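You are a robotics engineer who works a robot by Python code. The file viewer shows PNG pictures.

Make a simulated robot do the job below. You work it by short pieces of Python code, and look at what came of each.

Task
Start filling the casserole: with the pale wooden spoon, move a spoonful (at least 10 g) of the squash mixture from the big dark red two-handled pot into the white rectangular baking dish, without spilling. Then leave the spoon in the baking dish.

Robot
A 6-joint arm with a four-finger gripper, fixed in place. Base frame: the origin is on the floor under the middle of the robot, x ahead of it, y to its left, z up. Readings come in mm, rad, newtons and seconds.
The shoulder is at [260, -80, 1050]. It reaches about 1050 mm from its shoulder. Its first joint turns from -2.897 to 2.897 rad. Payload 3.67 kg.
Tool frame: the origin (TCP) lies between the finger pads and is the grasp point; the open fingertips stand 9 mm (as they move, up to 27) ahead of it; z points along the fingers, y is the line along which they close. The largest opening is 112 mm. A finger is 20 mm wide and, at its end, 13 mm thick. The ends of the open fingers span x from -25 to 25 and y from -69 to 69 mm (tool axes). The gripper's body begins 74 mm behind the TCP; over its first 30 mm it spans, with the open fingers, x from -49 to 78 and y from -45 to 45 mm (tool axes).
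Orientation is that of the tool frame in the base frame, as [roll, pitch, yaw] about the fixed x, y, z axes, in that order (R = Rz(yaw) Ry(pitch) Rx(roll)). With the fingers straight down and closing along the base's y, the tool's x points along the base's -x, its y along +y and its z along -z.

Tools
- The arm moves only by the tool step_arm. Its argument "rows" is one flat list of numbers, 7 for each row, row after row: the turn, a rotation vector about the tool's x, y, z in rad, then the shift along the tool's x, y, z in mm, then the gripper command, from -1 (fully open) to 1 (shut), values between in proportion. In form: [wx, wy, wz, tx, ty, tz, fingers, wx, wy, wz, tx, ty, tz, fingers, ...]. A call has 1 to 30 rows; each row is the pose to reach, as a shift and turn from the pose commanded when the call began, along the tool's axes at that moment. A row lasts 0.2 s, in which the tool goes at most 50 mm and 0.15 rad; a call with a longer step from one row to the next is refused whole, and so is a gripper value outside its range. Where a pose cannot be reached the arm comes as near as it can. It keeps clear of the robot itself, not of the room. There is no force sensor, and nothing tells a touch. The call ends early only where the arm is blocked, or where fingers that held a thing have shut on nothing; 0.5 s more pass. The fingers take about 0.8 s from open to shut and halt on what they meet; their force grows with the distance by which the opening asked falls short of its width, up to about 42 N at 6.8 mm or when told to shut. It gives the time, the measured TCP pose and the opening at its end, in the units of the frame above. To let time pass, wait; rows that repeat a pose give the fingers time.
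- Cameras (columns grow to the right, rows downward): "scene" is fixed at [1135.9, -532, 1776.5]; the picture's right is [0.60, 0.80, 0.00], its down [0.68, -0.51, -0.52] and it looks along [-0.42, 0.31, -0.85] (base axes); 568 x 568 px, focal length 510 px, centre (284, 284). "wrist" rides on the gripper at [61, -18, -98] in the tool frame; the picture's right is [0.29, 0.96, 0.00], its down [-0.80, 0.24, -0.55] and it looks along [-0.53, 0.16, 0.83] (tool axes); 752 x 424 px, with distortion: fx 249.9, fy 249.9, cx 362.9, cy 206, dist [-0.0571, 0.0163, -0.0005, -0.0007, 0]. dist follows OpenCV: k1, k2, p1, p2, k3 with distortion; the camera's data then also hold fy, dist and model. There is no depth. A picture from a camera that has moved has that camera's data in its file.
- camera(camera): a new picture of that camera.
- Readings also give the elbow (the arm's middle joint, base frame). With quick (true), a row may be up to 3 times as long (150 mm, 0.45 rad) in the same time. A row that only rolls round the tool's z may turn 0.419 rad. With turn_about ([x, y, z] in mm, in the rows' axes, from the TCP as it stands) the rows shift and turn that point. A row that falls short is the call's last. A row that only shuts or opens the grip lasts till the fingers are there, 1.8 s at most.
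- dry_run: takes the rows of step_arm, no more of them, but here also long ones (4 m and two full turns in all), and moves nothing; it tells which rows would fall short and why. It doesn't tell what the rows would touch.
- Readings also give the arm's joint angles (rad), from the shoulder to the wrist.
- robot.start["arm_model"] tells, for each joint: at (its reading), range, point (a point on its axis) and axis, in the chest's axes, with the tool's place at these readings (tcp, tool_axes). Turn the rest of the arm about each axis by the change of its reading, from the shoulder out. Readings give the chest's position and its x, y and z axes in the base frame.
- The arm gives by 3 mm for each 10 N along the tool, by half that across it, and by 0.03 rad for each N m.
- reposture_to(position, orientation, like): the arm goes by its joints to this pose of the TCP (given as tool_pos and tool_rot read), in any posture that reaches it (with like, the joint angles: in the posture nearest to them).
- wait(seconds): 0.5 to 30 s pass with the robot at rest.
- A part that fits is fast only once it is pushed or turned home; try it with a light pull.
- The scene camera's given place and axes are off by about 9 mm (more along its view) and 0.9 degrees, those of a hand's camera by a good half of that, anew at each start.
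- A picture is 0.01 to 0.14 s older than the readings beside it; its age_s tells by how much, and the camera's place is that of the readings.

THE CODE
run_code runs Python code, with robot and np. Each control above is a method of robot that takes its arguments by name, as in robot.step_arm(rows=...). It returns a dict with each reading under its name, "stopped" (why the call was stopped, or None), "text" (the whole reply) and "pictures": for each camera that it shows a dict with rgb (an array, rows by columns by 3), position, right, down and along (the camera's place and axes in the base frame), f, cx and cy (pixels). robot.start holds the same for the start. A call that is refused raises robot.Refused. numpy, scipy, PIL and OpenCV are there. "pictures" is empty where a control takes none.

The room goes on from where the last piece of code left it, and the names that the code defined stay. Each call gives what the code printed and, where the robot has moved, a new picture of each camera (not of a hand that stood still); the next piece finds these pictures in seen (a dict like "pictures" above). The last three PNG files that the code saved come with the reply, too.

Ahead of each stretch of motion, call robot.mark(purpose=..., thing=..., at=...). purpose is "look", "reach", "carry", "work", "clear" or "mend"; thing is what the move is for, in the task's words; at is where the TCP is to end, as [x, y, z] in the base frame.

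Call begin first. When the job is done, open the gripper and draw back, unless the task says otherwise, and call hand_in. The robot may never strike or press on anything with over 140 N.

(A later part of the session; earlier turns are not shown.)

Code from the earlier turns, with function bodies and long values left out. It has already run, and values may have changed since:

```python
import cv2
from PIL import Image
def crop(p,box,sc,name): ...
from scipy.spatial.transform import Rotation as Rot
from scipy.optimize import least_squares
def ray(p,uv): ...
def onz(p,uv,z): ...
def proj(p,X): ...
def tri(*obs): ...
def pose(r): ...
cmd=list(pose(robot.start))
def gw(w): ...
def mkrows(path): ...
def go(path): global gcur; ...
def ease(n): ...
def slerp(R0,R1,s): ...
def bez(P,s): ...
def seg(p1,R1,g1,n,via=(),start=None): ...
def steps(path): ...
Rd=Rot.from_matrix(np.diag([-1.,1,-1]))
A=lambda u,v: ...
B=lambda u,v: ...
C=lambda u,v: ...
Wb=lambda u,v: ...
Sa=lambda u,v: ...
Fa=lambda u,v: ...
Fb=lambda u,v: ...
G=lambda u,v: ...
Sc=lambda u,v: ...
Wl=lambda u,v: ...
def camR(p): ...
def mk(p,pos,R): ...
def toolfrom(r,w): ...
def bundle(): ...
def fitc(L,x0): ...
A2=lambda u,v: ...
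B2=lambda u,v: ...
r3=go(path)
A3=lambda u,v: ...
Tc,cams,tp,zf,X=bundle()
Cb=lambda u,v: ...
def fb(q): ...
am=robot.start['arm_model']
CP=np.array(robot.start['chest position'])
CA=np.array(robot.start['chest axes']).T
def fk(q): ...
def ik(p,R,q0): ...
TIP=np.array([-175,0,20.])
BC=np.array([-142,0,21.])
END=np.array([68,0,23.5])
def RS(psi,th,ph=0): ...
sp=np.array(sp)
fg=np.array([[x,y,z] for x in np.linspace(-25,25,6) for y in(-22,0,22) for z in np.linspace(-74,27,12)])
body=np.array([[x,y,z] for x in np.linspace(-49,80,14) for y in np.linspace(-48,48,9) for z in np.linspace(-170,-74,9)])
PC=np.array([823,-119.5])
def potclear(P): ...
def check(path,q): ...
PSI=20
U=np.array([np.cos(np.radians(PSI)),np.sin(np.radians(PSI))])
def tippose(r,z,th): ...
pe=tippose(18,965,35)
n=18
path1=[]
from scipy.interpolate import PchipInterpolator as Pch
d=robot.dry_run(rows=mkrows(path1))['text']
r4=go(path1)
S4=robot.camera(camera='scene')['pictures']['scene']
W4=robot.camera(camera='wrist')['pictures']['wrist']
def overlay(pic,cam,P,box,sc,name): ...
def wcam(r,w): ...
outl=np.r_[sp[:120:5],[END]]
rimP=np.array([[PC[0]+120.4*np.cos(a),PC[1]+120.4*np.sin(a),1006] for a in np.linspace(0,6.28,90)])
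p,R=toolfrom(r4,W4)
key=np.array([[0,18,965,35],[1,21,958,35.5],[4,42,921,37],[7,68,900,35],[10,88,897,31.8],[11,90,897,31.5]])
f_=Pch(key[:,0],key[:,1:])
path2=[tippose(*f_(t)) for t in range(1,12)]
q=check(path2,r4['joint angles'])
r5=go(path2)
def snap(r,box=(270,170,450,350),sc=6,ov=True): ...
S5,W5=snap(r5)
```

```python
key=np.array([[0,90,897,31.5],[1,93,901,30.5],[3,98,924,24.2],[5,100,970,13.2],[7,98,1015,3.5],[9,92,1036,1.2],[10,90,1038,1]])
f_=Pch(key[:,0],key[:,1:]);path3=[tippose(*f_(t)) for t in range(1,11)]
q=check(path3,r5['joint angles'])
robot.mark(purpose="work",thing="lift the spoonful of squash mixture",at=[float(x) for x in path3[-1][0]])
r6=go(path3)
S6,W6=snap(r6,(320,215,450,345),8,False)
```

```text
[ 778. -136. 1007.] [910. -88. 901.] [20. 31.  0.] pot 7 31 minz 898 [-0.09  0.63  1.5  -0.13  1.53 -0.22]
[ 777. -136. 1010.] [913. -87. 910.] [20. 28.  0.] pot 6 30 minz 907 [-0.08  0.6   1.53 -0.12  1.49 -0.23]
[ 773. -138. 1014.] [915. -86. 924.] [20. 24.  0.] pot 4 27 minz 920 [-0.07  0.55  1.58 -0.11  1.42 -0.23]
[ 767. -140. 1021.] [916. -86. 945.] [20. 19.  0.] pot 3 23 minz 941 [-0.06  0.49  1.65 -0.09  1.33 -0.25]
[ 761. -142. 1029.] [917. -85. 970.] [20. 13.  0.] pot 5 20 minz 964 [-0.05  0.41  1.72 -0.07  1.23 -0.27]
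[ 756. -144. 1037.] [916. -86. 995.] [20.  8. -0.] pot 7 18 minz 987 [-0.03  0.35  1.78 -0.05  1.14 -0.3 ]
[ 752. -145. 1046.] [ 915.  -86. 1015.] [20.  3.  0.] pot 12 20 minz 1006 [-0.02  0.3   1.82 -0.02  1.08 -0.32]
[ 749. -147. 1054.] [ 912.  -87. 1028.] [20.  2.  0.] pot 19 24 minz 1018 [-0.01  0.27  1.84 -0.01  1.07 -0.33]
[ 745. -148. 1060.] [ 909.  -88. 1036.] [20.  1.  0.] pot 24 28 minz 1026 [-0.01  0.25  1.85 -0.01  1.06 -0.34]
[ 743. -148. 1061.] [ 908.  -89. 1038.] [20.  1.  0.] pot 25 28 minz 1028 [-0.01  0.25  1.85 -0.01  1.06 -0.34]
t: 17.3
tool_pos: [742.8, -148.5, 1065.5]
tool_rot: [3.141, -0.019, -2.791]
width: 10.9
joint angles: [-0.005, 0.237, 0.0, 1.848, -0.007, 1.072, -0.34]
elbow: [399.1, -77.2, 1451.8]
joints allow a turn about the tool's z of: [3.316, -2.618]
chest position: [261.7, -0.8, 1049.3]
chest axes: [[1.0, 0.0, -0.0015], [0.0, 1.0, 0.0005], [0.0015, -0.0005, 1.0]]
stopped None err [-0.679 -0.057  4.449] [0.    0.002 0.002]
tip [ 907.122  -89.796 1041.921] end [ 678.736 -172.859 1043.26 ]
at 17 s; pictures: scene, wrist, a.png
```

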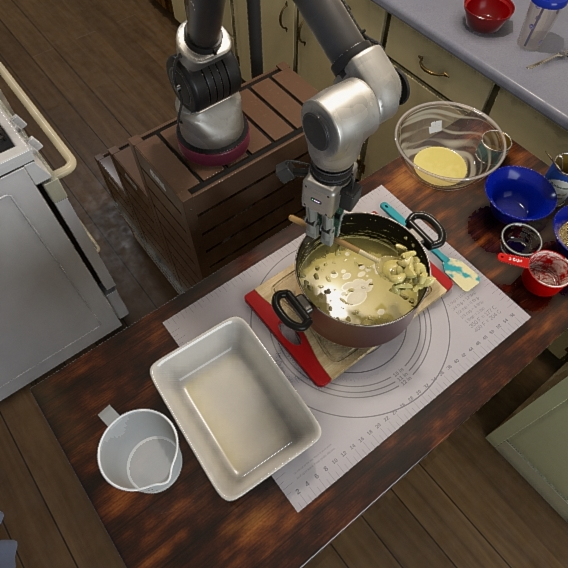

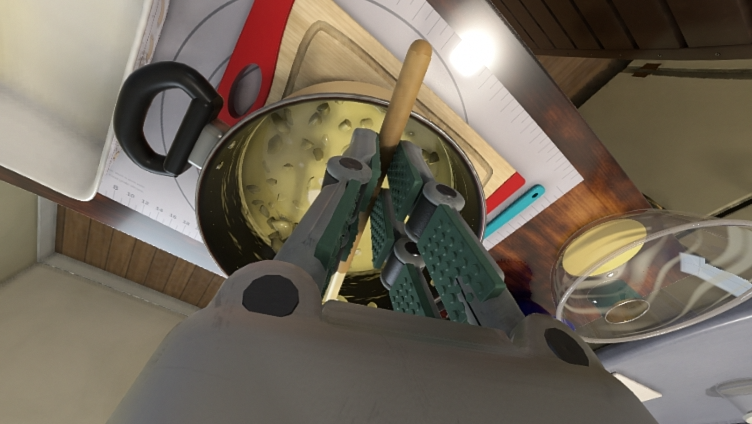

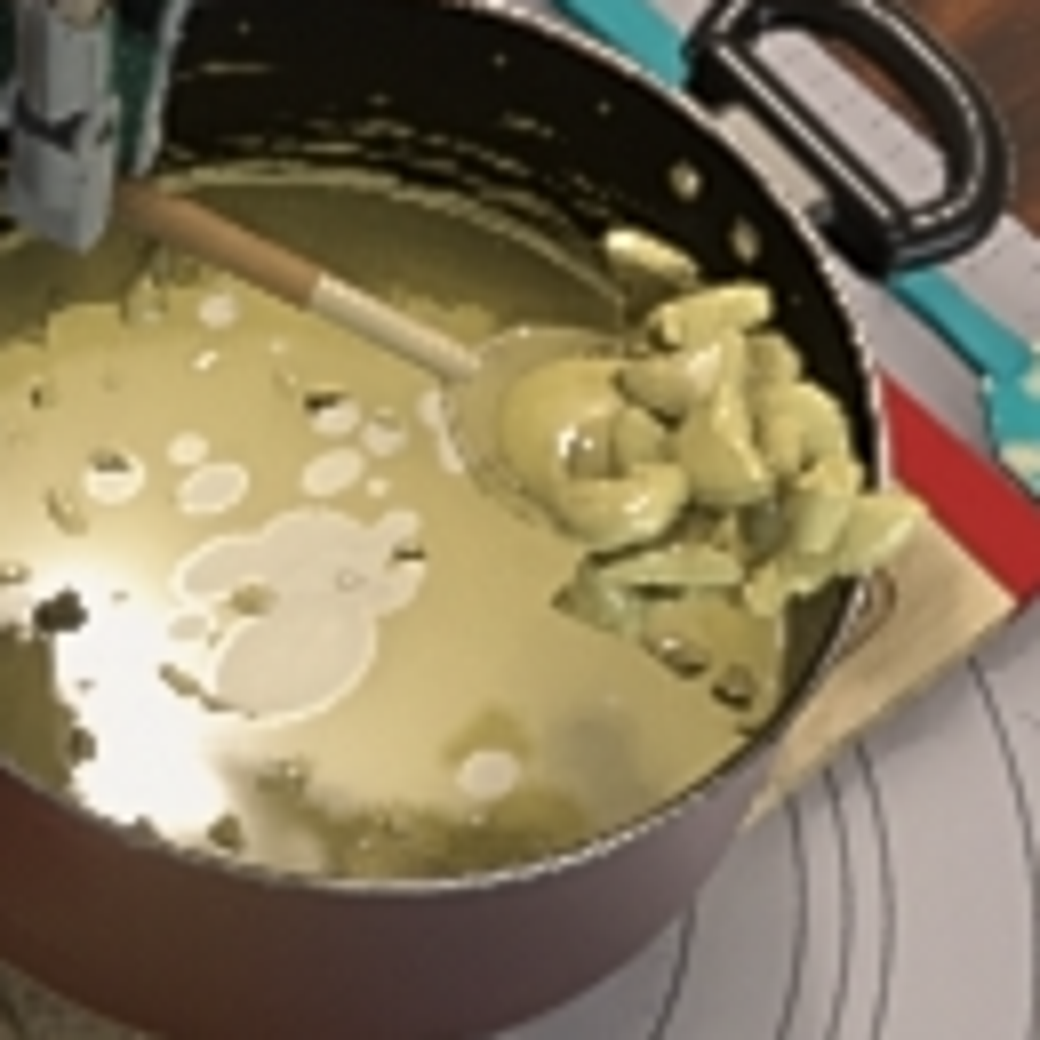

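```python
rr=robot.wait(seconds=1.0);print(rr['t'])
def avg(cam,n=6):
    L=[robot.camera(camera=cam)['pictures'][cam] for i in range(n)]
    q=dict(L[-1]);q['rgb']=np.mean([l['rgb'] for l in L],0).astype(np.uint8);return q
S7=avg('scene',3);W7=avg('wrist',1)
p,R=toolfrom(r6,W6)
crop(S7,(360,230,445,315),12,'a.png')
overlay(S7,cams['S'],np.r_[R.apply(outl)+p,rimP],(360,230,445,315),12,'b.png')
crop(W7,(270,230,440,330),6,'c.png')
```

```text
21.6
at 22 s; pictures: scene, wrist, a.png, b.png, c.png
```

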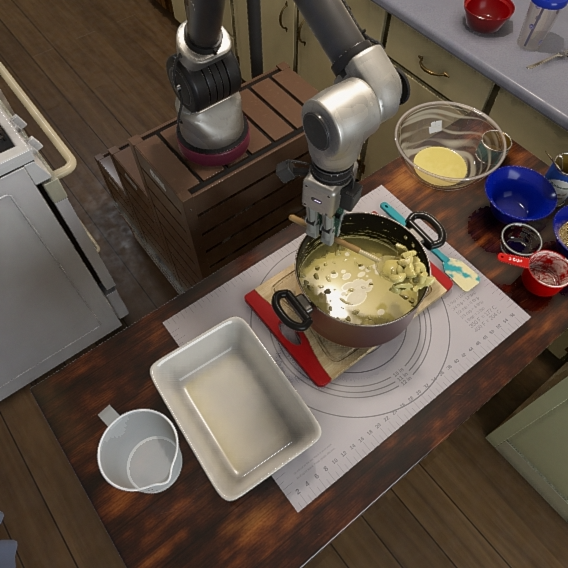

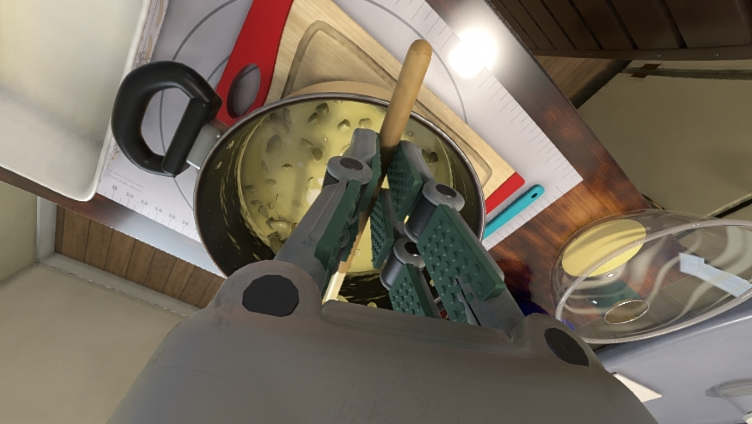

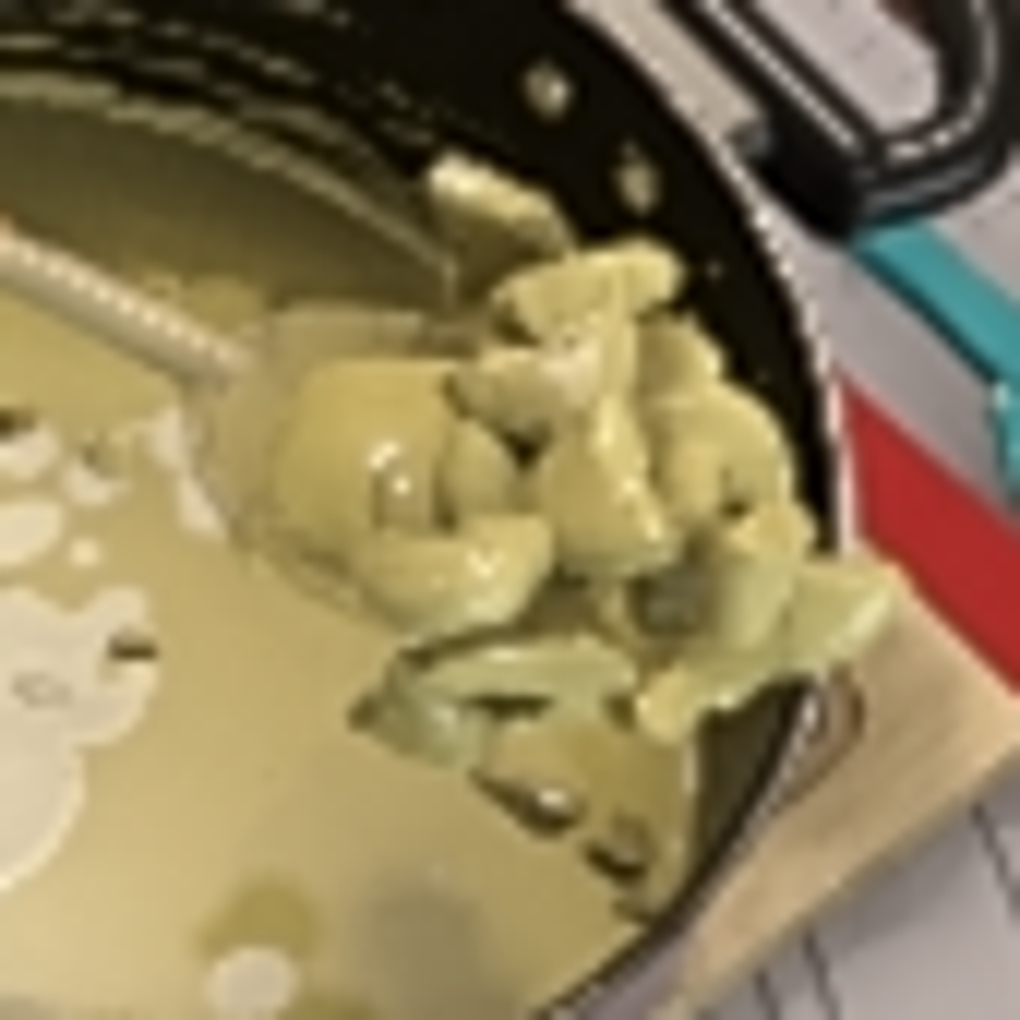

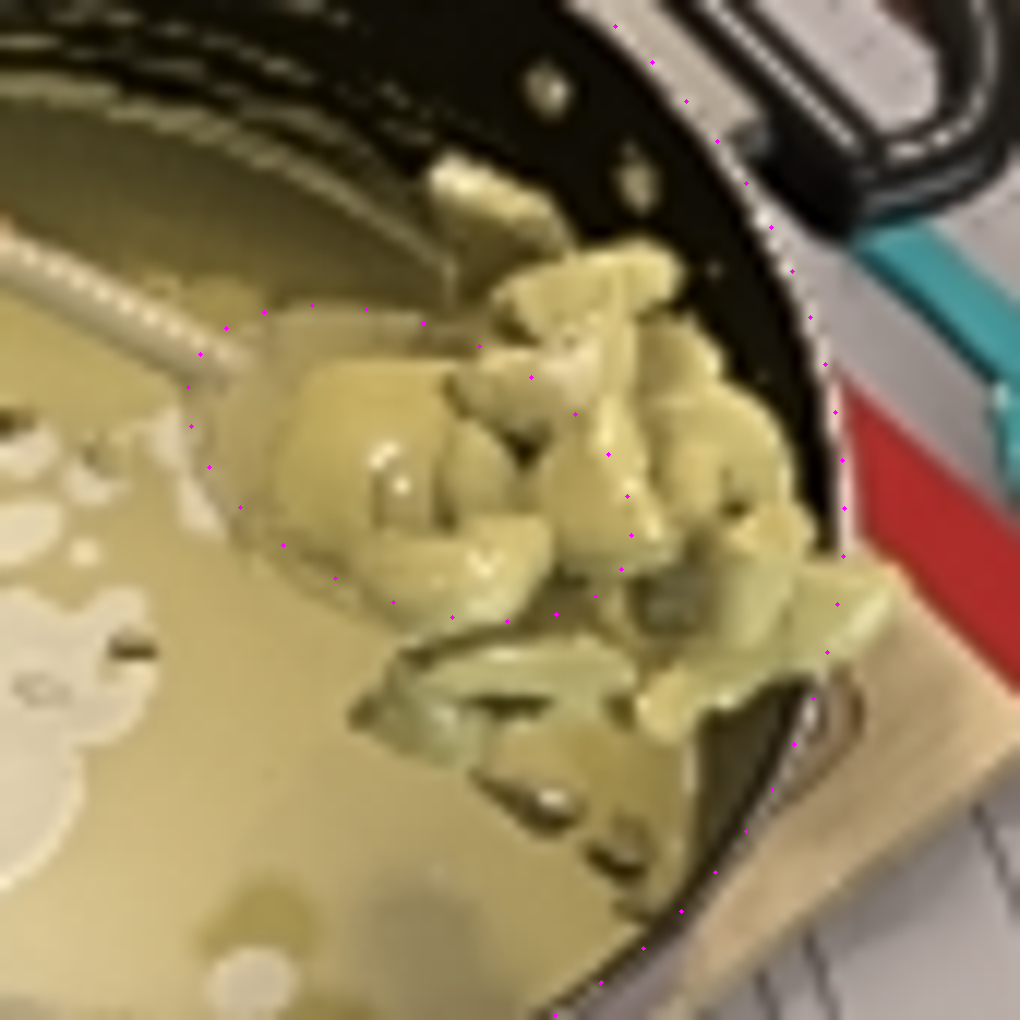

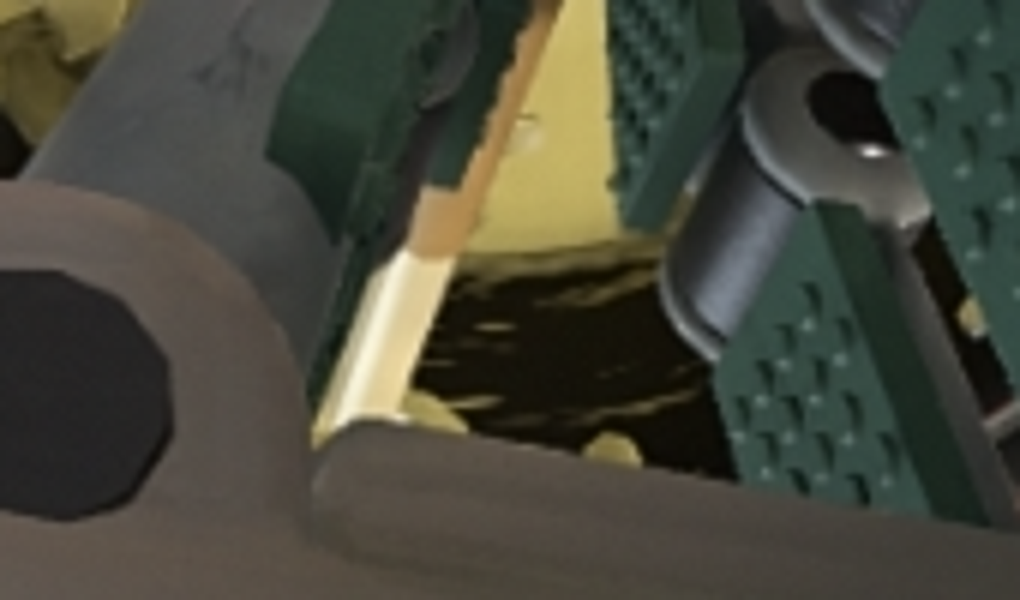

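```python
def bowlpose(c,psi,th,ph=0,g=1.0):
    R=RS(psi,th,ph);return (np.array(c,float)-R.apply(BC),R,g)
e=bowlpose([828,-150,1064],14,1)
path4=seg(e[0],e[1],1.0,9)
print(steps(path4));check(path4[::4],r6['joint angles'])
robot.mark(purpose="carry",thing="spoonful of squash mixture",at=[float(x) for x in e[0]])
r8=go(path4)
S8,W8=snap(r8,(300,215,440,345),8,False)
crop(W8,(270,230,440,330),6,'c.png')
```

```text
(9, np.float64(11.472829964143578), 0.01738146827089005)
[ 742. -150. 1062.] [ 906.  -91. 1039.] [20.  1. -0.] pot 26 29 minz 1028 [-0.    0.24  1.85 -0.01  1.06 -0.34]
[ 713. -169. 1076.] [ 880. -120. 1053.] [17.  1.  0.] pot 40 42 minz 1043 [ 0.04  0.17  1.91 -0.01  1.08 -0.33]
[ 691. -184. 1087.] [ 860. -142. 1064.] [14.  1.  0.] pot 50 53 minz 1054 [ 0.08  0.12  1.94 -0.01  1.1  -0.32]
t: 23.8
tool_pos: [689.0, -184.2, 1090.6]
tool_rot: [3.138, -0.019, -2.894]
width: 10.9
joint angles: [0.077, 0.112, 0.0, 1.941, -0.003, 1.107, -0.323]
elbow: [344.2, -85.7, 1464.9]
joints allow a turn about the tool's z of: [3.316, -2.618]
chest position: [261.6, -0.9, 1049.4]
chest axes: [[1.0, 0.0, -0.0015], [0.0, 1.0, 0.0006], [0.0015, -0.0006, 1.0]]
stopped None err [-1.595  0.059  3.125] [0.003 0.002 0.003]
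tip [ 858.526 -142.116 1067.376] end [ 622.862 -201.459 1068.805]
at 24 s; pictures: scene, wrist, a.png, c.png
```

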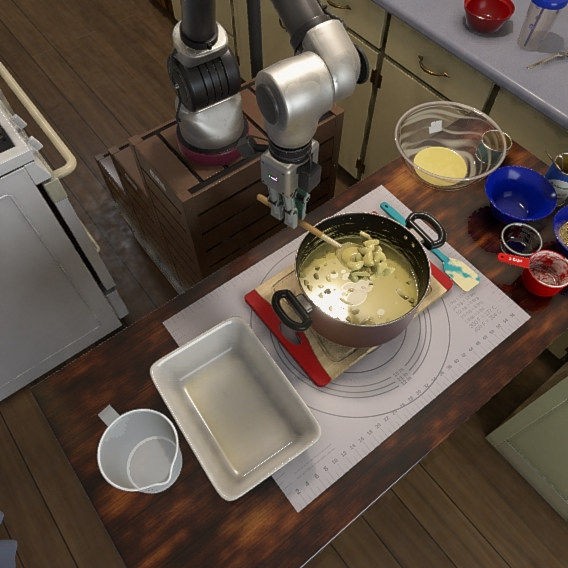

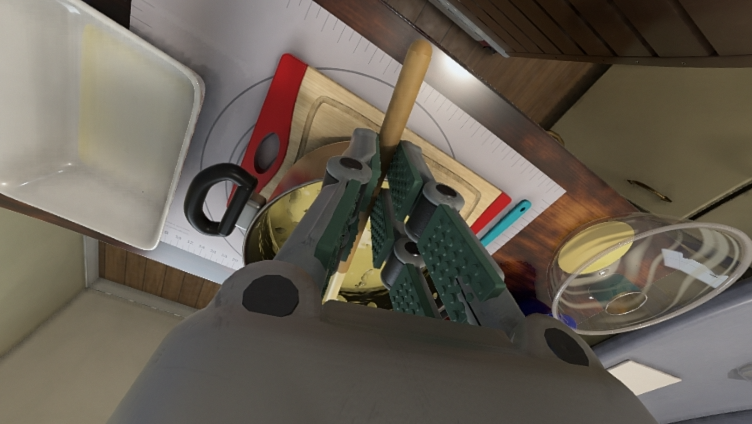

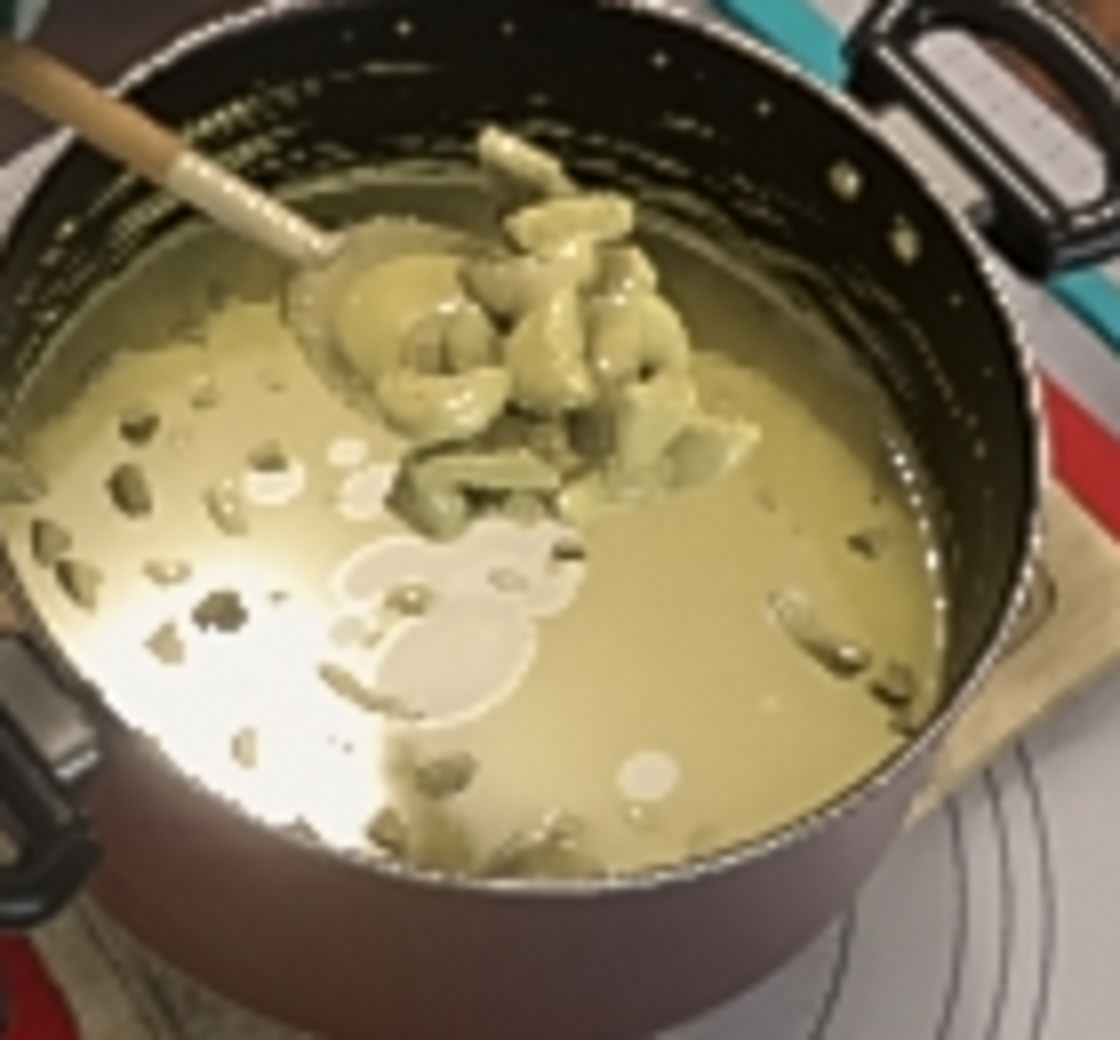

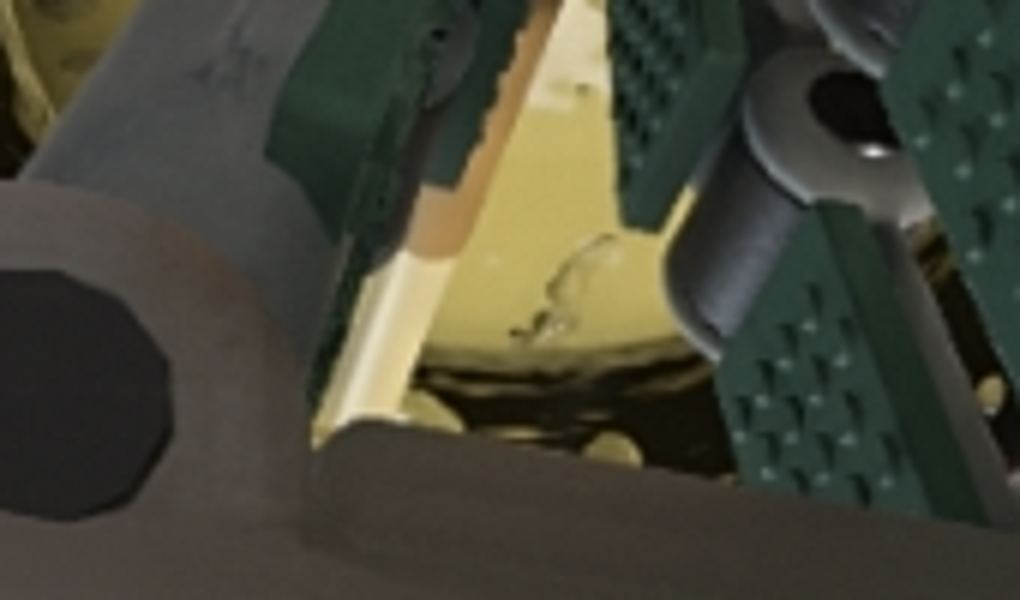

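```python
def intool(cam,pR):
    p,R=pR;return mk(cam,R.inv().apply(cam['position']-p),R.inv()*camR(cam))
c6=intool(cams['S'],toolfrom(r6,W6));c8=intool(cams['S'],toolfrom(r8,W8))
a6=lambda u,v:(320+u/8-.5,215+v/8-.5);a8=lambda u,v:(300+u/8-.5,215+v/8-.5)
for a,b in [((612,236),(487,132)),((768,300),(632,212)),((925,512),(757,430)),((556,601),(388,500)),((760,614),(575,522)),((741,574),(557,480)),((688,478),(510,385))]:
    print(tri((c6,a6(*a)),(c8,a8(*b))))
print(tri((c8,a8(487,140)),(Tc,(270+612/6,230+445/6))))
w8=wcam(r8,W8);w4=wcam(r4,W4)
def rrect(q,n=400):
    cx,cy,z,a,b,rad,yaw=q;P=[]
    for k,(sx,sy) in enumerate([(1,1),(-1,1),(-1,-1),(1,-1)]):
        for t in np.linspace(0,np.pi/2,8): P.append([sx*(a-rad)+rad*np.cos(t+k*np.pi/2),sy*(b-rad)+rad*np.sin(t+k*np.pi/2),0])
    P=np.array(P+P[:1]);s=np.r_[0,np.cumsum(np.linalg.norm(np.diff(P,axis=0),axis=1))];t=np.linspace(0,s[-1],n)
    return Rot.from_euler('z',yaw).apply(np.c_[np.interp(t,s,P[:,0]),np.interp(t,s,P[:,1]),0*t])+[cx,cy,z]
def sdf(P,q):
    L=np.abs(Rot.from_euler('z',-q[6]).apply(np.atleast_2d(P)-q[:3]))[:,:2]-[q[3]-q[5],q[4]-q[5]]
    return np.linalg.norm(np.maximum(L,0),axis=1)+np.minimum(L.max(1),0)-q[5]
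L=[(cams['S'],Sc(*u)) for u in[(279,325),(300,290),(450,192),(600,108),(640,108),(680,145),(820,335),(950,530),(964,575),(945,612),(780,735),(625,840),(590,843),(560,820),(420,595),(290,365)]]
L+=[(cams[0],Wl(*u)) for u in[(52,365),(70,349),(300,400),(500,460),(540,485),(565,600),(605,820),(420,788),(255,748),(225,715),(130,530)]]
L+=[(w4,(u/2-.25,v/2-.25)) for u,v in[(75,0),(200,90),(345,205),(361,240),(345,285),(130,520),(0,660)]]
dq=least_squares(lambda q:[sdf(onz(c,u,q[2]),q)[0] for c,u in L],[860,-435,936,135,95,20,-.05]);print(dq.x,np.std(dq.fun));DQ=dq.x
fl=DQ.copy();fl[2]=877;fl[3]-=28;fl[4]-=28;fl[5]=10
overlay(W8,w8,np.r_[rrect(DQ,120),rrect(fl,80)],(0,0,300,300),3,'a.png')
overlay(S8,cams['S'],np.r_[rrect(DQ,120),rrect(fl,80)],(80,290,360,530),4,'b.png')
```

```text
(array([-124.31 ,   43.442,   15.865]), [0.4, 0.4])
(array([-160.352,   43.509,   12.455]), [0.1, 0.1])
(array([-210.189,   11.43 ,    9.33 ]), [0.5, 0.5])
(array([-152.196,  -27.507,   45.363]), [0.1, 0.1])
(array([-191.456,  -24.02 ,   17.992]), [0.2, 0.2])
(array([-184.447,  -21.664,   11.729]), [0.1, 0.1])
(array([-166.15 ,  -12.973,    3.539]), [0.7, 0.7])
(array([-121.924,   43.852,   28.513]), [5.8, 5.8])
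[ 863.214 -436.537  939.054  137.894   95.561   27.148   -0.068] 1.4517949074683167
at 24 s; pictures: a.png, b.png
```

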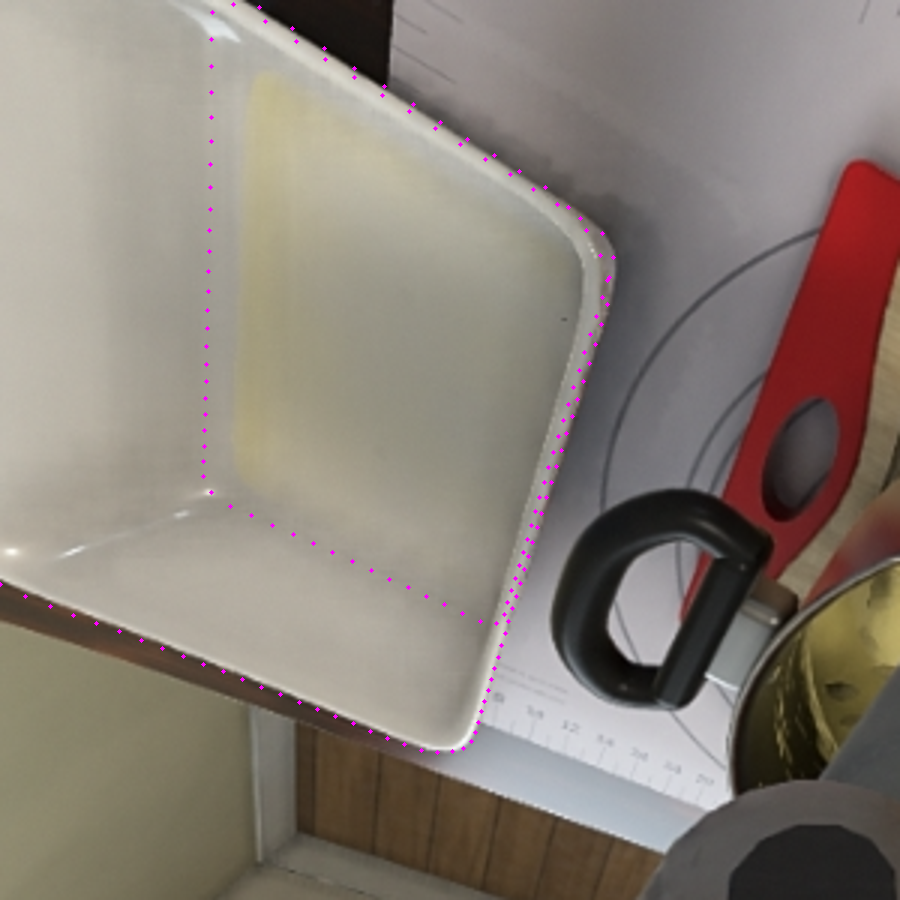

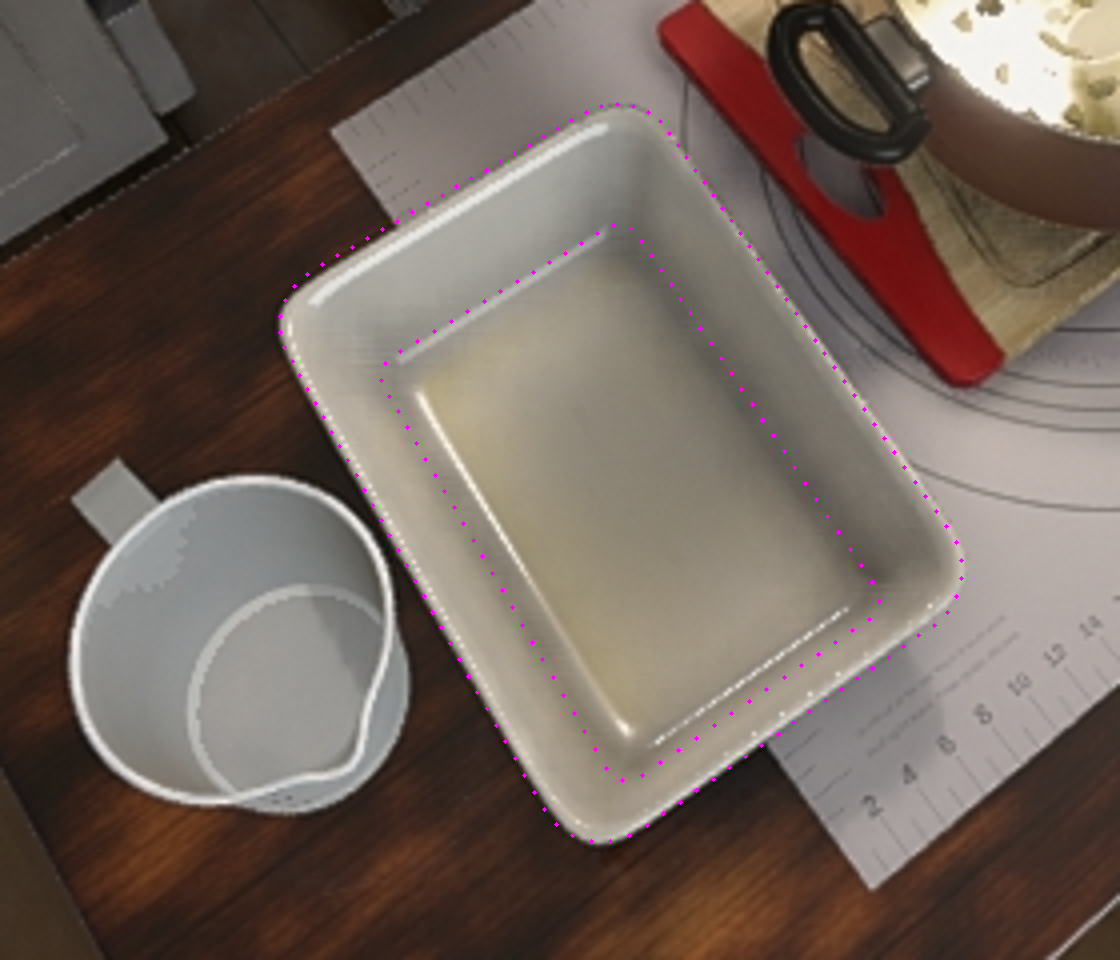

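```python
n=19;t=np.arange(1,n+1)/n;ss=t**3*(10-15*t+6*t*t)*.5+ease(n)*.5
cp=[(828,-150,1064),(832,-290,1064),(838,-400,1075),(840,-430,1060),(840,-430,972)]
path5=[bowlpose(bez(cp,s),14+(-8-14)*s,1) for s in ss]
print(steps(path5));q=check(path5,r8['joint angles'])
print(robot.dry_run(rows=mkrows(path5))['text'])
robot.mark(purpose="carry",thing="spoonful of squash mixture to the baking dish",at=[float(x) for x in path5[-1][0]])
r9=go(path5)
S9,W9=snap(r9,(130,230,440,520),4,False)
```

```text
(19, np.float64(29.123106570897917), 0.034053860849176644)
[ 691. -187. 1087.] [ 860. -145. 1064.] [14.  1.  0.] pot 50 53 minz 1054 [ 0.08  0.12  1.94 -0.01  1.1  -0.32]
[ 691. -195. 1088.] [ 860. -154. 1064.] [14.  1.  0.] pot 50 53 minz 1054 [ 0.1   0.13  1.93 -0.01  1.1  -0.33]
[ 691. -209. 1088.] [ 861. -169. 1065.] [13.  1.  0.] pot 50 54 minz 1054 [ 0.13  0.14  1.92 -0.01  1.1  -0.35]
[ 691. -228. 1088.] [ 862. -192. 1065.] [12.  1.  0.] pot 50 57 minz 1054 [ 0.17  0.15  1.9  -0.01  1.1  -0.38]
[ 691. -253. 1088.] [ 863. -220. 1065.] [11.  1.  0.] pot 49 64 minz 1055 [ 0.23  0.17  1.88 -0.01  1.11 -0.41]
[ 692. -281. 1089.] [ 864. -253. 1066.] [9. 1. 0.] pot 50 77 minz 1056 [ 0.28  0.19  1.84 -0.01  1.12 -0.44]
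[ 693. -310. 1089.] [ 866. -287. 1066.] [8. 1. 0.] pot 63 95 minz 1056 [ 0.34  0.22  1.8  -0.01  1.13 -0.47]
[ 694. -338. 1089.] [ 867. -320. 1066.] [6. 1. 0.] pot 83 115 minz 1055 [ 0.39  0.26  1.76 -0.01  1.14 -0.49]
[ 695. -363. 1087.] [ 869. -351. 1064.] [ 4.  1. -0.] pot 106 133 minz 1053 [ 0.44  0.29  1.72 -0.01  1.15 -0.5 ]
[ 696. -383. 1082.] [ 870. -377. 1059.] [2. 1. 0.] pot 126 149 minz 1049 [ 0.47  0.32  1.68 -0.01  1.15 -0.5 ]
[ 697. -398. 1075.] [ 871. -397. 1052.] [0. 1. 0.] pot 141 159 minz 1041 [ 0.5   0.35  1.67 -0.01  1.15 -0.49]
[ 697. -407. 1065.] [ 872. -412. 1042.] [-2.  1. -0.] pot 152 166 minz 1031 [ 0.51  0.37  1.66 -0.01  1.13 -0.48]
[ 698. -412. 1052.] [ 872. -422. 1029.] [-3.  1. -0.] pot 158 169 minz 1018 [ 0.52  0.39  1.67 -0.01  1.1  -0.45]
[ 699. -414. 1038.] [ 873. -428. 1015.] [-5.  1. -0.] pot 162 170 minz 1004 [ 0.52  0.4   1.68 -0.01  1.07 -0.43]
[ 699. -414. 1024.] [ 873. -432. 1001.] [-6.  1.  0.] pot 164 166 minz 990 [ 0.52  0.42  1.7  -0.01  1.04 -0.41]
[ 699. -412. 1012.] [ 873. -434.  989.] [-7.  1.  0.] pot 166 159 minz 978 [ 0.52  0.43  1.72 -0.01  1.01 -0.39]
[ 700. -411. 1002.] [ 873. -434.  979.] [-8.  1.  0.] pot 167 155 minz 969 [ 0.52  0.44  1.73 -0.01  0.99 -0.38]
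[ 700. -411.  997.] [ 873. -435.  974.] [-8.  1. -0.] pot 168 152 minz 964 [ 0.51  0.44  1.74 -0.01  0.98 -0.37]
[ 700. -410.  995.] [ 873. -435.  972.] [-8.  1. -0.] pot 168 151 minz 962 [ 0.51  0.44  1.74 -0.01  0.97 -0.37]
every row is in reach
t: 31.2
tool_pos: [701.1, -410.6, 996.9]
tool_rot: [3.139, -0.019, 3.006]
width: 10.9
joint angles: [0.515, 0.438, 0.0, 1.742, -0.009, 0.979, -0.374]
elbow: [447.5, -187.8, 1416.9]
joints allow a turn about the tool's z of: [3.316, -2.618]
chest position: [262.1, -0.6, 1049.4]
chest axes: [[1.0, 0.0, -0.0016], [0.0, 1.0, 0.0012], [0.0016, -0.0012, 1.0]]
stopped None err [ 1.334 -0.309  1.425] [0.003 0.001 0.004]
tip [ 873.699 -435.332  973.755] end [ 632.914 -402.436  975.074]
at 31 s; pictures: scene, wrist, a.png
```

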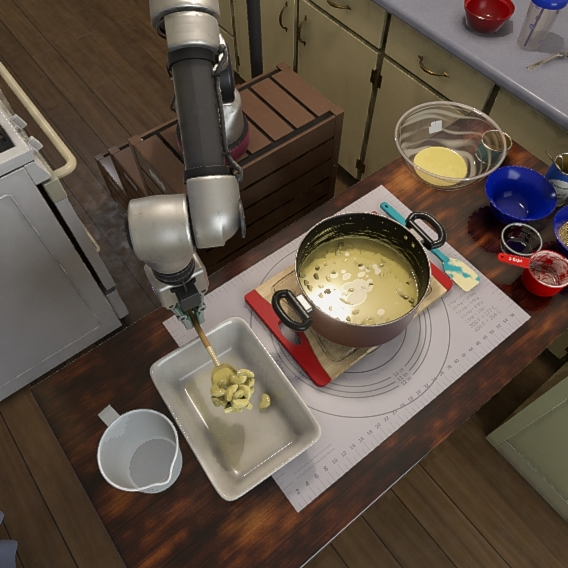

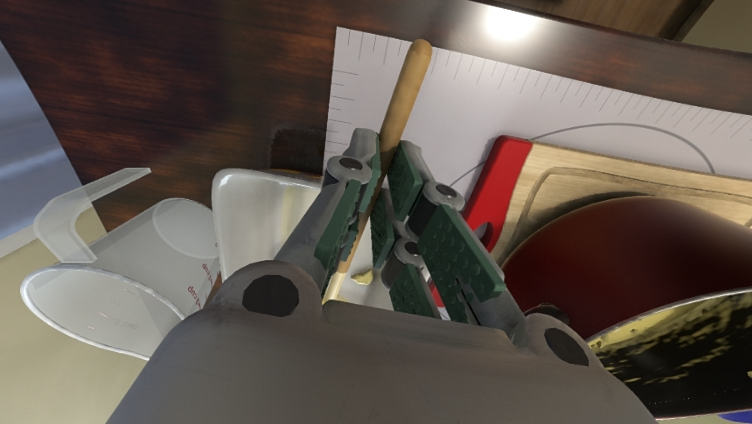

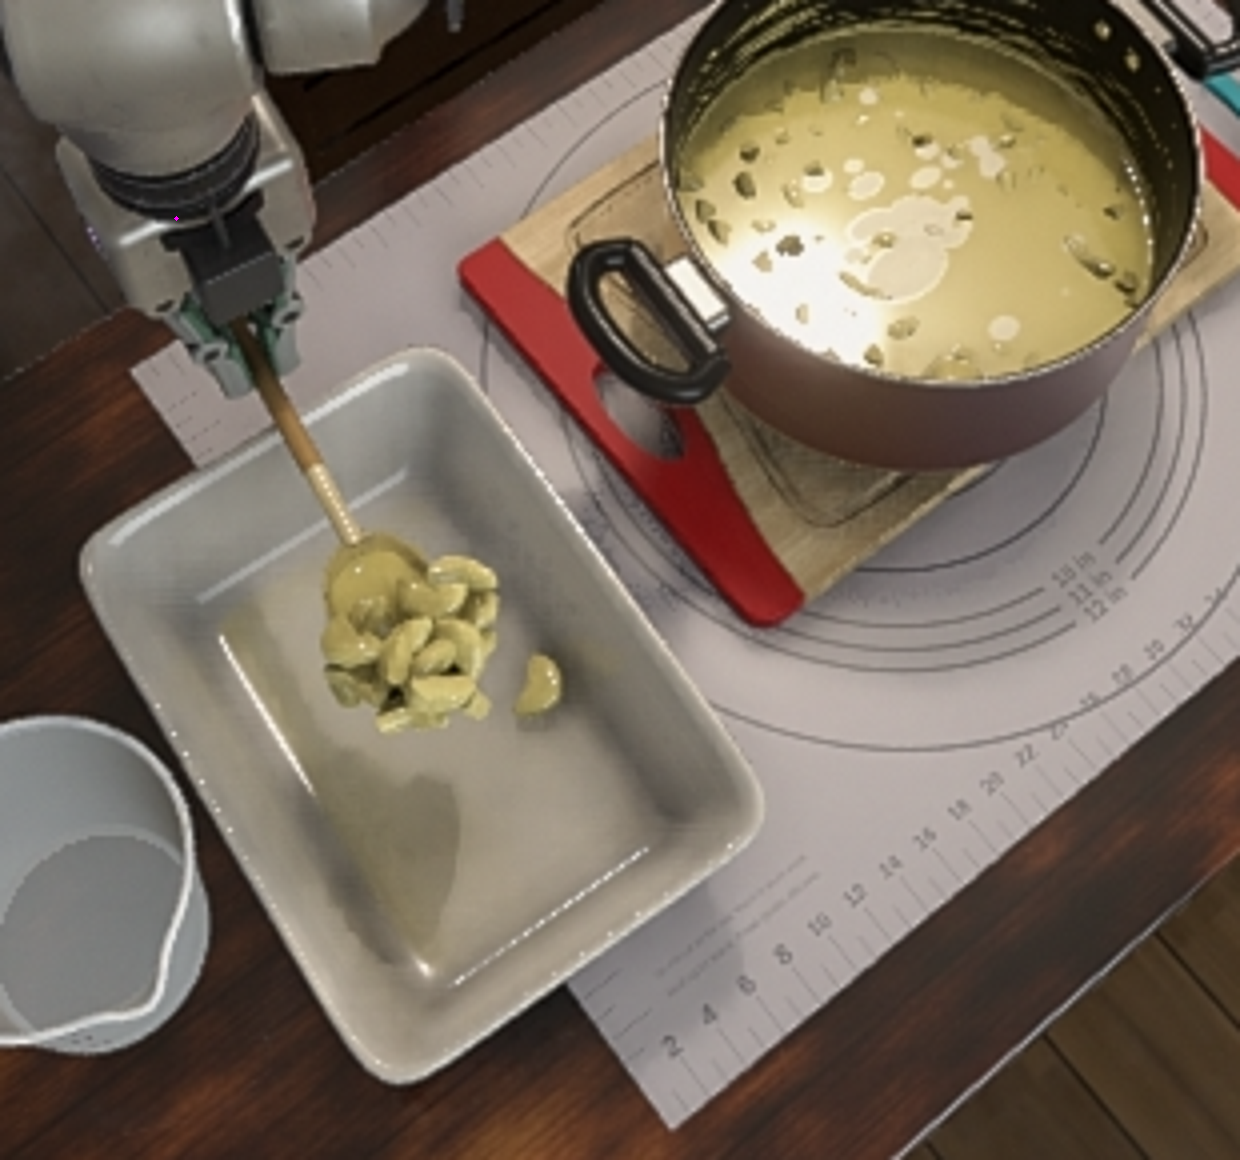

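```python
w9=wcam(r9,W9)
cupq=fitc([(cams['S'],Sc(*u)) for u in[(74,660),(120,540),(250,480),(350,525),(388,610),(210,801),(110,750)]]+[(w9,u) for u in[(22,288),(35,269),(70,264),(120,275),(165,298),(140,356),(90,343),(45,318)]],[850,-600,55,990])
print('cup handle',tri((cams['S'],Sc(95,480)),(w9,(42,213))))
def dishclear(P):
    s=sdf(P,DQ);a=np.array([-30.,877]);b=np.array([-5.,935]);Q=np.c_[s,P[:,2]]-a;t=np.clip(Q@(b-a)/((b-a)@(b-a)),0,1)
    return (np.linalg.norm(Q-t[:,None]*(b-a),axis=1)-4).min()
def cupclear(P):
    d1=np.hypot(np.maximum(np.hypot(*(P[:,:2]-cupq[:2]).T)-cupq[2],0),np.maximum(P[:,2]-cupq[3],0))
    d2=np.linalg.norm(np.maximum(np.abs(P-[790,-608,930])-[30,15,cupq[3]-930],0),axis=1);return min(d1.min(),d2.min())
body2=np.array([[x,y,z] for x in np.linspace(-75,85,14) for y in np.linspace(-52,52,9) for z in np.linspace(-290,-74,16)])
def check2(path,q):
    for p,R,g in path:
        q=ik(p,R,q);P=R.apply(sp)+p;H=R.apply(np.r_[fg,body2])+p
        print(np.round(p),np.round(p+R.apply(TIP)),np.round((R*Rd.inv()).as_euler('ZYX',degrees=True)),'dish %.0f %.0f cup %.0f minz %.0f'%(dishclear(P),dishclear(H),cupclear(H),P[:,2].min()),np.round(q[[0,1,3,4,5,6]],2))
    return q
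path6=[bowlpose(bez([(840,-430,972),(842,-428,945),(842,-422,945)],s),-8-4*s,1+33*(1-(1-s)**1.5),62*s**1.3) for s in ease(15)]
print(steps(path6));q=check2(path6,r9['joint angles'])
check2([bowlpose((842,-422,955),-12,34,ph) for ph in(75,90,100)],q)
print(robot.dry_run(rows=mkrows(path6))['text'])
```

```text
[ 852.015 -597.585   59.98   984.94 ] 1.9643028539040068
cup handle (array([ 759.558, -614.432,  972.006]), [3.2, 3.2])
(15, np.float64(6.19394934920522), 0.13268983858620023)
[ 700. -410.  996.] [ 873. -435.  971.] [-8.  2.  0.] dish 27 30 cup 122 minz 961 [ 0.51  0.45  1.73 -0.01  0.99 -0.37]
[ 701. -410.  999.] [ 873. -435.  968.] [-8.  3.  1.] dish 28 32 cup 120 minz 959 [ 0.51  0.47  1.69 -0.    1.04 -0.37]
[ 703. -410. 1002.] [ 873. -434.  964.] [-8.  6.  3.] dish 31 34 cup 115 minz 956 [ 0.52  0.5   1.63  0.02  1.13 -0.38]
[ 705. -411. 1007.] [ 873. -434.  959.] [-9.  9.  6.] dish 33 36 cup 108 minz 952 [ 0.53  0.54  1.55  0.05  1.24 -0.39]
[ 708. -412. 1012.] [ 873. -434.  953.] [-9. 13. 11.] dish 37 38 cup 98 minz 947 [ 0.55  0.59  1.45  0.09  1.38 -0.4 ]
[ 712. -413. 1017.] [ 873. -434.  948.] [-9. 17. 16.] dish 40 40 cup 88 minz 942 [ 0.57  0.66  1.34  0.14  1.53 -0.4 ]
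[ 716. -414. 1021.] [ 872. -433.  942.] [-10.  21.  22.] dish 44 43 cup 77 minz 937 [ 0.6   0.73  1.22  0.21  1.67 -0.38]
[ 720. -415. 1025.] [ 872. -432.  938.] [-10.  24.  28.] dish 48 45 cup 67 minz 932 [ 0.63  0.8   1.1   0.29  1.81 -0.35]
[ 723. -416. 1028.] [ 871. -432.  934.] [-11.  27.  35.] dish 51 47 cup 58 minz 928 [ 0.66  0.86  1.    0.38  1.94 -0.3 ]
[ 726. -417. 1031.] [ 870. -431.  931.] [-11.  30.  42.] dish 54 49 cup 51 minz 925 [ 0.69  0.92  0.93  0.48  2.03 -0.24]
[ 727. -417. 1032.] [ 870. -430.  929.] [-11.  32.  48.] dish 56 51 cup 44 minz 923 [ 0.72  0.95  0.88  0.58  2.1  -0.18]
[ 728. -417. 1033.] [ 869. -430.  928.] [-12.  33.  54.] dish 58 52 cup 38 minz 922 [ 0.74  0.98  0.86  0.67  2.14 -0.13]
[ 729. -417. 1033.] [ 869. -429.  927.] [-12.  34.  58.] dish 60 48 cup 35 minz 921 [ 0.77  0.99  0.86  0.74  2.15 -0.1 ]
[ 729. -417. 1033.] [ 869. -429.  927.] [-12.  34.  61.] dish 60 44 cup 29 minz 920 [ 0.78  1.    0.87  0.79  2.16 -0.08]
[ 728. -417. 1033.] [ 869. -429.  927.] [-12.  34.  62.] dish 60 43 cup 27 minz 920 [ 0.78  1.    0.87  0.8   2.16 -0.08]
[ 726. -418. 1039.] [ 869. -429.  937.] [-12.  34.  75.] dish 64 33 cup 14 minz 929 [ 0.85  1.01  0.93  0.99  2.17 -0.03]
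[ 722. -418. 1034.] [ 869. -429.  937.] [-12.  34.  90.] dish 62 11 cup 14 minz 928 [ 0.91  1.03  1.04  1.19  2.17 -0.02]
[ 721. -417. 1031.] [ 868. -429.  936.] [-12.  34. 100.] dish 60 -2 cup 14 minz 929 [ 0.94  1.04  1.13  1.32  2.17 -0.03]
would fall short: row 11, 12, 13, 14, 15 (row 11: joint 5 at its end (1 is at the shoulder); short by 5.0 mm and 0.122 rad; no clear posture reaches the last pose from here; it does with the tool turned by [0.035, -0.105, -0.244] rad about the base axes)
at 33 s; pictures: scene, wrist
```

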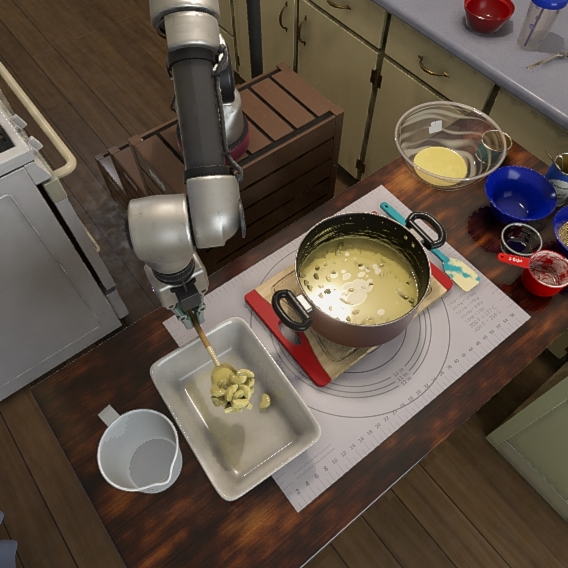

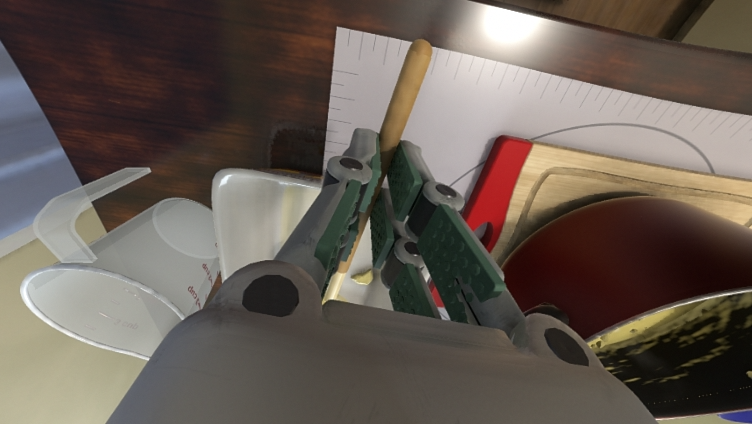

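```python
def potall(P):
    d1=np.hypot(np.maximum(np.hypot(*(P[:,:2]-PC).T)-123,0),np.maximum(P[:,2]-1007,0))
    d2=np.linalg.norm(np.maximum(np.abs(P-[811,-270,993])-[55,35,17],0),axis=1);return min(d1.min(),d2.min())
def check3(path,q):
    for p,R,g in path:
        q=ik(p,R,q);P=R.apply(sp)+p;H=R.apply(np.r_[fg,body2])+p;pts=fk(q)[2]
        arm=np.linspace(pts[4],pts[5],20)
        print(np.round(p),np.round(p+R.apply(TIP)),np.round((R*Rd.inv()).as_euler('ZYX',degrees=True)),'dish %.0f %.0f cup %.0f pot %.0f arm %.0f minz %.0f'%(dishclear(P),dishclear(H),cupclear(H),potall(H),potall(arm),P[:,2].min()),np.round(pts[5]),np.round(q[[0,1,3,4,5,6]],2))
    return q
path6=[bowlpose(bez([(840,-430,972),(838,-432,945),(834,-446,945)],s),-8+24*s,1+33*(1-(1-s)**1.5),-65*s**1.3) for s in ease(17)]
print(steps(path6));q=check3(path6,r9['joint angles'])
check3([bowlpose((834,-446,955),20,34,ph) for ph in(-75,-90,-100)],q)
print(robot.dry_run(rows=mkrows(path6))['text'])
```

```text
(17, np.float64(6.275684645284866), 0.1377380758860249)
[ 700. -411.  996.] [ 873. -434.  972.] [-8.  1. -0.] dish 27 30 cup 123 pot 84 arm 252 minz 961 [ 706. -411. 1233.] [ 0.51  0.45  1.73 -0.01  0.98 -0.37]
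[ 700. -412.  998.] [ 873. -434.  969.] [-7.  3. -1.] dish 28 31 cup 122 pot 85 arm 251 minz 960 [ 712. -410. 1234.] [ 0.51  0.45  1.72 -0.04  1.01 -0.36]
[ 701. -415. 1001.] [ 872. -434.  966.] [-6.  5. -3.] dish 30 33 cup 122 pot 84 arm 250 minz 957 [ 722. -407. 1236.] [ 0.49  0.46  1.71 -0.09  1.04 -0.34]
[ 702. -418. 1005.] [ 872. -433.  962.] [-5.  8. -5.] dish 32 35 cup 122 pot 81 arm 248 minz 954 [ 735. -400. 1238.] [ 0.47  0.47  1.69 -0.15  1.07 -0.32]
[ 704. -421. 1009.] [ 872. -433.  957.] [-3. 11. -8.] dish 34 37 cup 123 pot 76 arm 244 minz 950 [ 749. -389. 1239.] [ 0.44  0.49  1.69 -0.23  1.1  -0.29]
[ 706. -425. 1013.] [ 871. -433.  952.] [ -1.  14. -13.] dish 37 39 cup 126 pot 70 arm 237 minz 945 [ 763. -374. 1237.] [ 0.41  0.49  1.69 -0.33  1.12 -0.25]
[ 709. -429. 1017.] [ 870. -432.  947.] [  1.  17. -18.] dish 40 41 cup 128 pot 62 arm 228 minz 941 [ 775. -355. 1232.] [ 0.38  0.5   1.72 -0.45  1.13 -0.21]
[ 712. -432. 1021.] [ 869. -432.  942.] [  3.  21. -23.] dish 43 43 cup 122 pot 54 arm 216 minz 936 [ 784. -335. 1224.] [ 0.35  0.5   1.75 -0.58  1.12 -0.16]
[ 714. -436. 1025.] [ 868. -433.  938.] [  5.  24. -29.] dish 46 45 cup 117 pot 47 arm 203 minz 932 [ 787. -313. 1213.] [ 0.32  0.5   1.81 -0.72  1.11 -0.1 ]
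[ 717. -440. 1028.] [ 866. -433.  935.] [  7.  27. -36.] dish 49 47 cup 112 pot 38 arm 189 minz 928 [ 785. -292. 1199.] [ 0.3   0.49  1.88 -0.88  1.09 -0.03]
[ 719. -444. 1030.] [ 865. -434.  932.] [  9.  29. -42.] dish 52 48 cup 108 pot 27 arm 174 minz 926 [ 778. -274. 1184.] [ 0.29  0.48  1.95 -1.04  1.07  0.05]
[ 720. -447. 1031.] [ 864. -434.  930.] [ 11.  31. -48.] dish 54 50 cup 105 pot 18 arm 157 minz 924 [ 766. -259. 1167.] [ 0.29  0.48  2.03 -1.21  1.06  0.15]
[ 721. -451. 1032.] [ 862. -435.  928.] [ 13.  32. -53.] dish 56 51 cup 102 pot 9 arm 141 minz 922 [ 753. -249. 1151.] [ 0.3   0.47  2.1  -1.38  1.06  0.24]
[ 721. -454. 1032.] [ 862. -436.  928.] [ 14.  33. -58.] dish 58 50 cup 100 pot 2 arm 128 minz 921 [ 739. -242. 1137.] [ 0.32  0.47  2.16 -1.53  1.06  0.33]
[ 721. -456. 1032.] [ 861. -437.  927.] [ 15.  34. -62.] dish 59 45 cup 99 pot 2 arm 119 minz 920 [ 727. -239. 1125.] [ 0.34  0.46  2.21 -1.65  1.07  0.41]
[ 721. -458. 1032.] [ 860. -437.  927.] [ 16.  34. -64.] dish 59 41 cup 98 pot 3 arm 114 minz 920 [ 718. -238. 1117.] [ 0.35  0.46  2.23 -1.73  1.08  0.46]
[ 720. -459. 1032.] [ 860. -438.  927.] [ 16.  34. -65.] dish 59 39 cup 98 pot 3 arm 112 minz 920 [ 715. -237. 1115.] [ 0.36  0.46  2.24 -1.76  1.09  0.48]
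[ 719. -466. 1039.] [ 860. -436.  937.] [ 20.  34. -75.] dish 65 32 cup 101 pot 16 arm 108 minz 929 [ 673. -240. 1090.] [ 0.45  0.46  2.34 -2.13  1.16  0.67]
[ 716. -467. 1034.] [ 859. -436.  937.] [ 20.  34. -90.] dish 62 14 cup 102 pot 18 arm 106 minz 928 [ 635. -244. 1034.] [ 0.54  0.55  2.41 -2.45  1.43  0.86]
[ 714. -468. 1031.] [ 859. -436.  936.] [  20.   34. -100.] dish 59 11 cup 99 pot 17 arm 128 minz 929 [ 613. -256.  997.] [ 0.61  0.64  2.42 -2.64  1.64  0.93]
every row is in reach
at 33 s; pictures: scene, wrist
```

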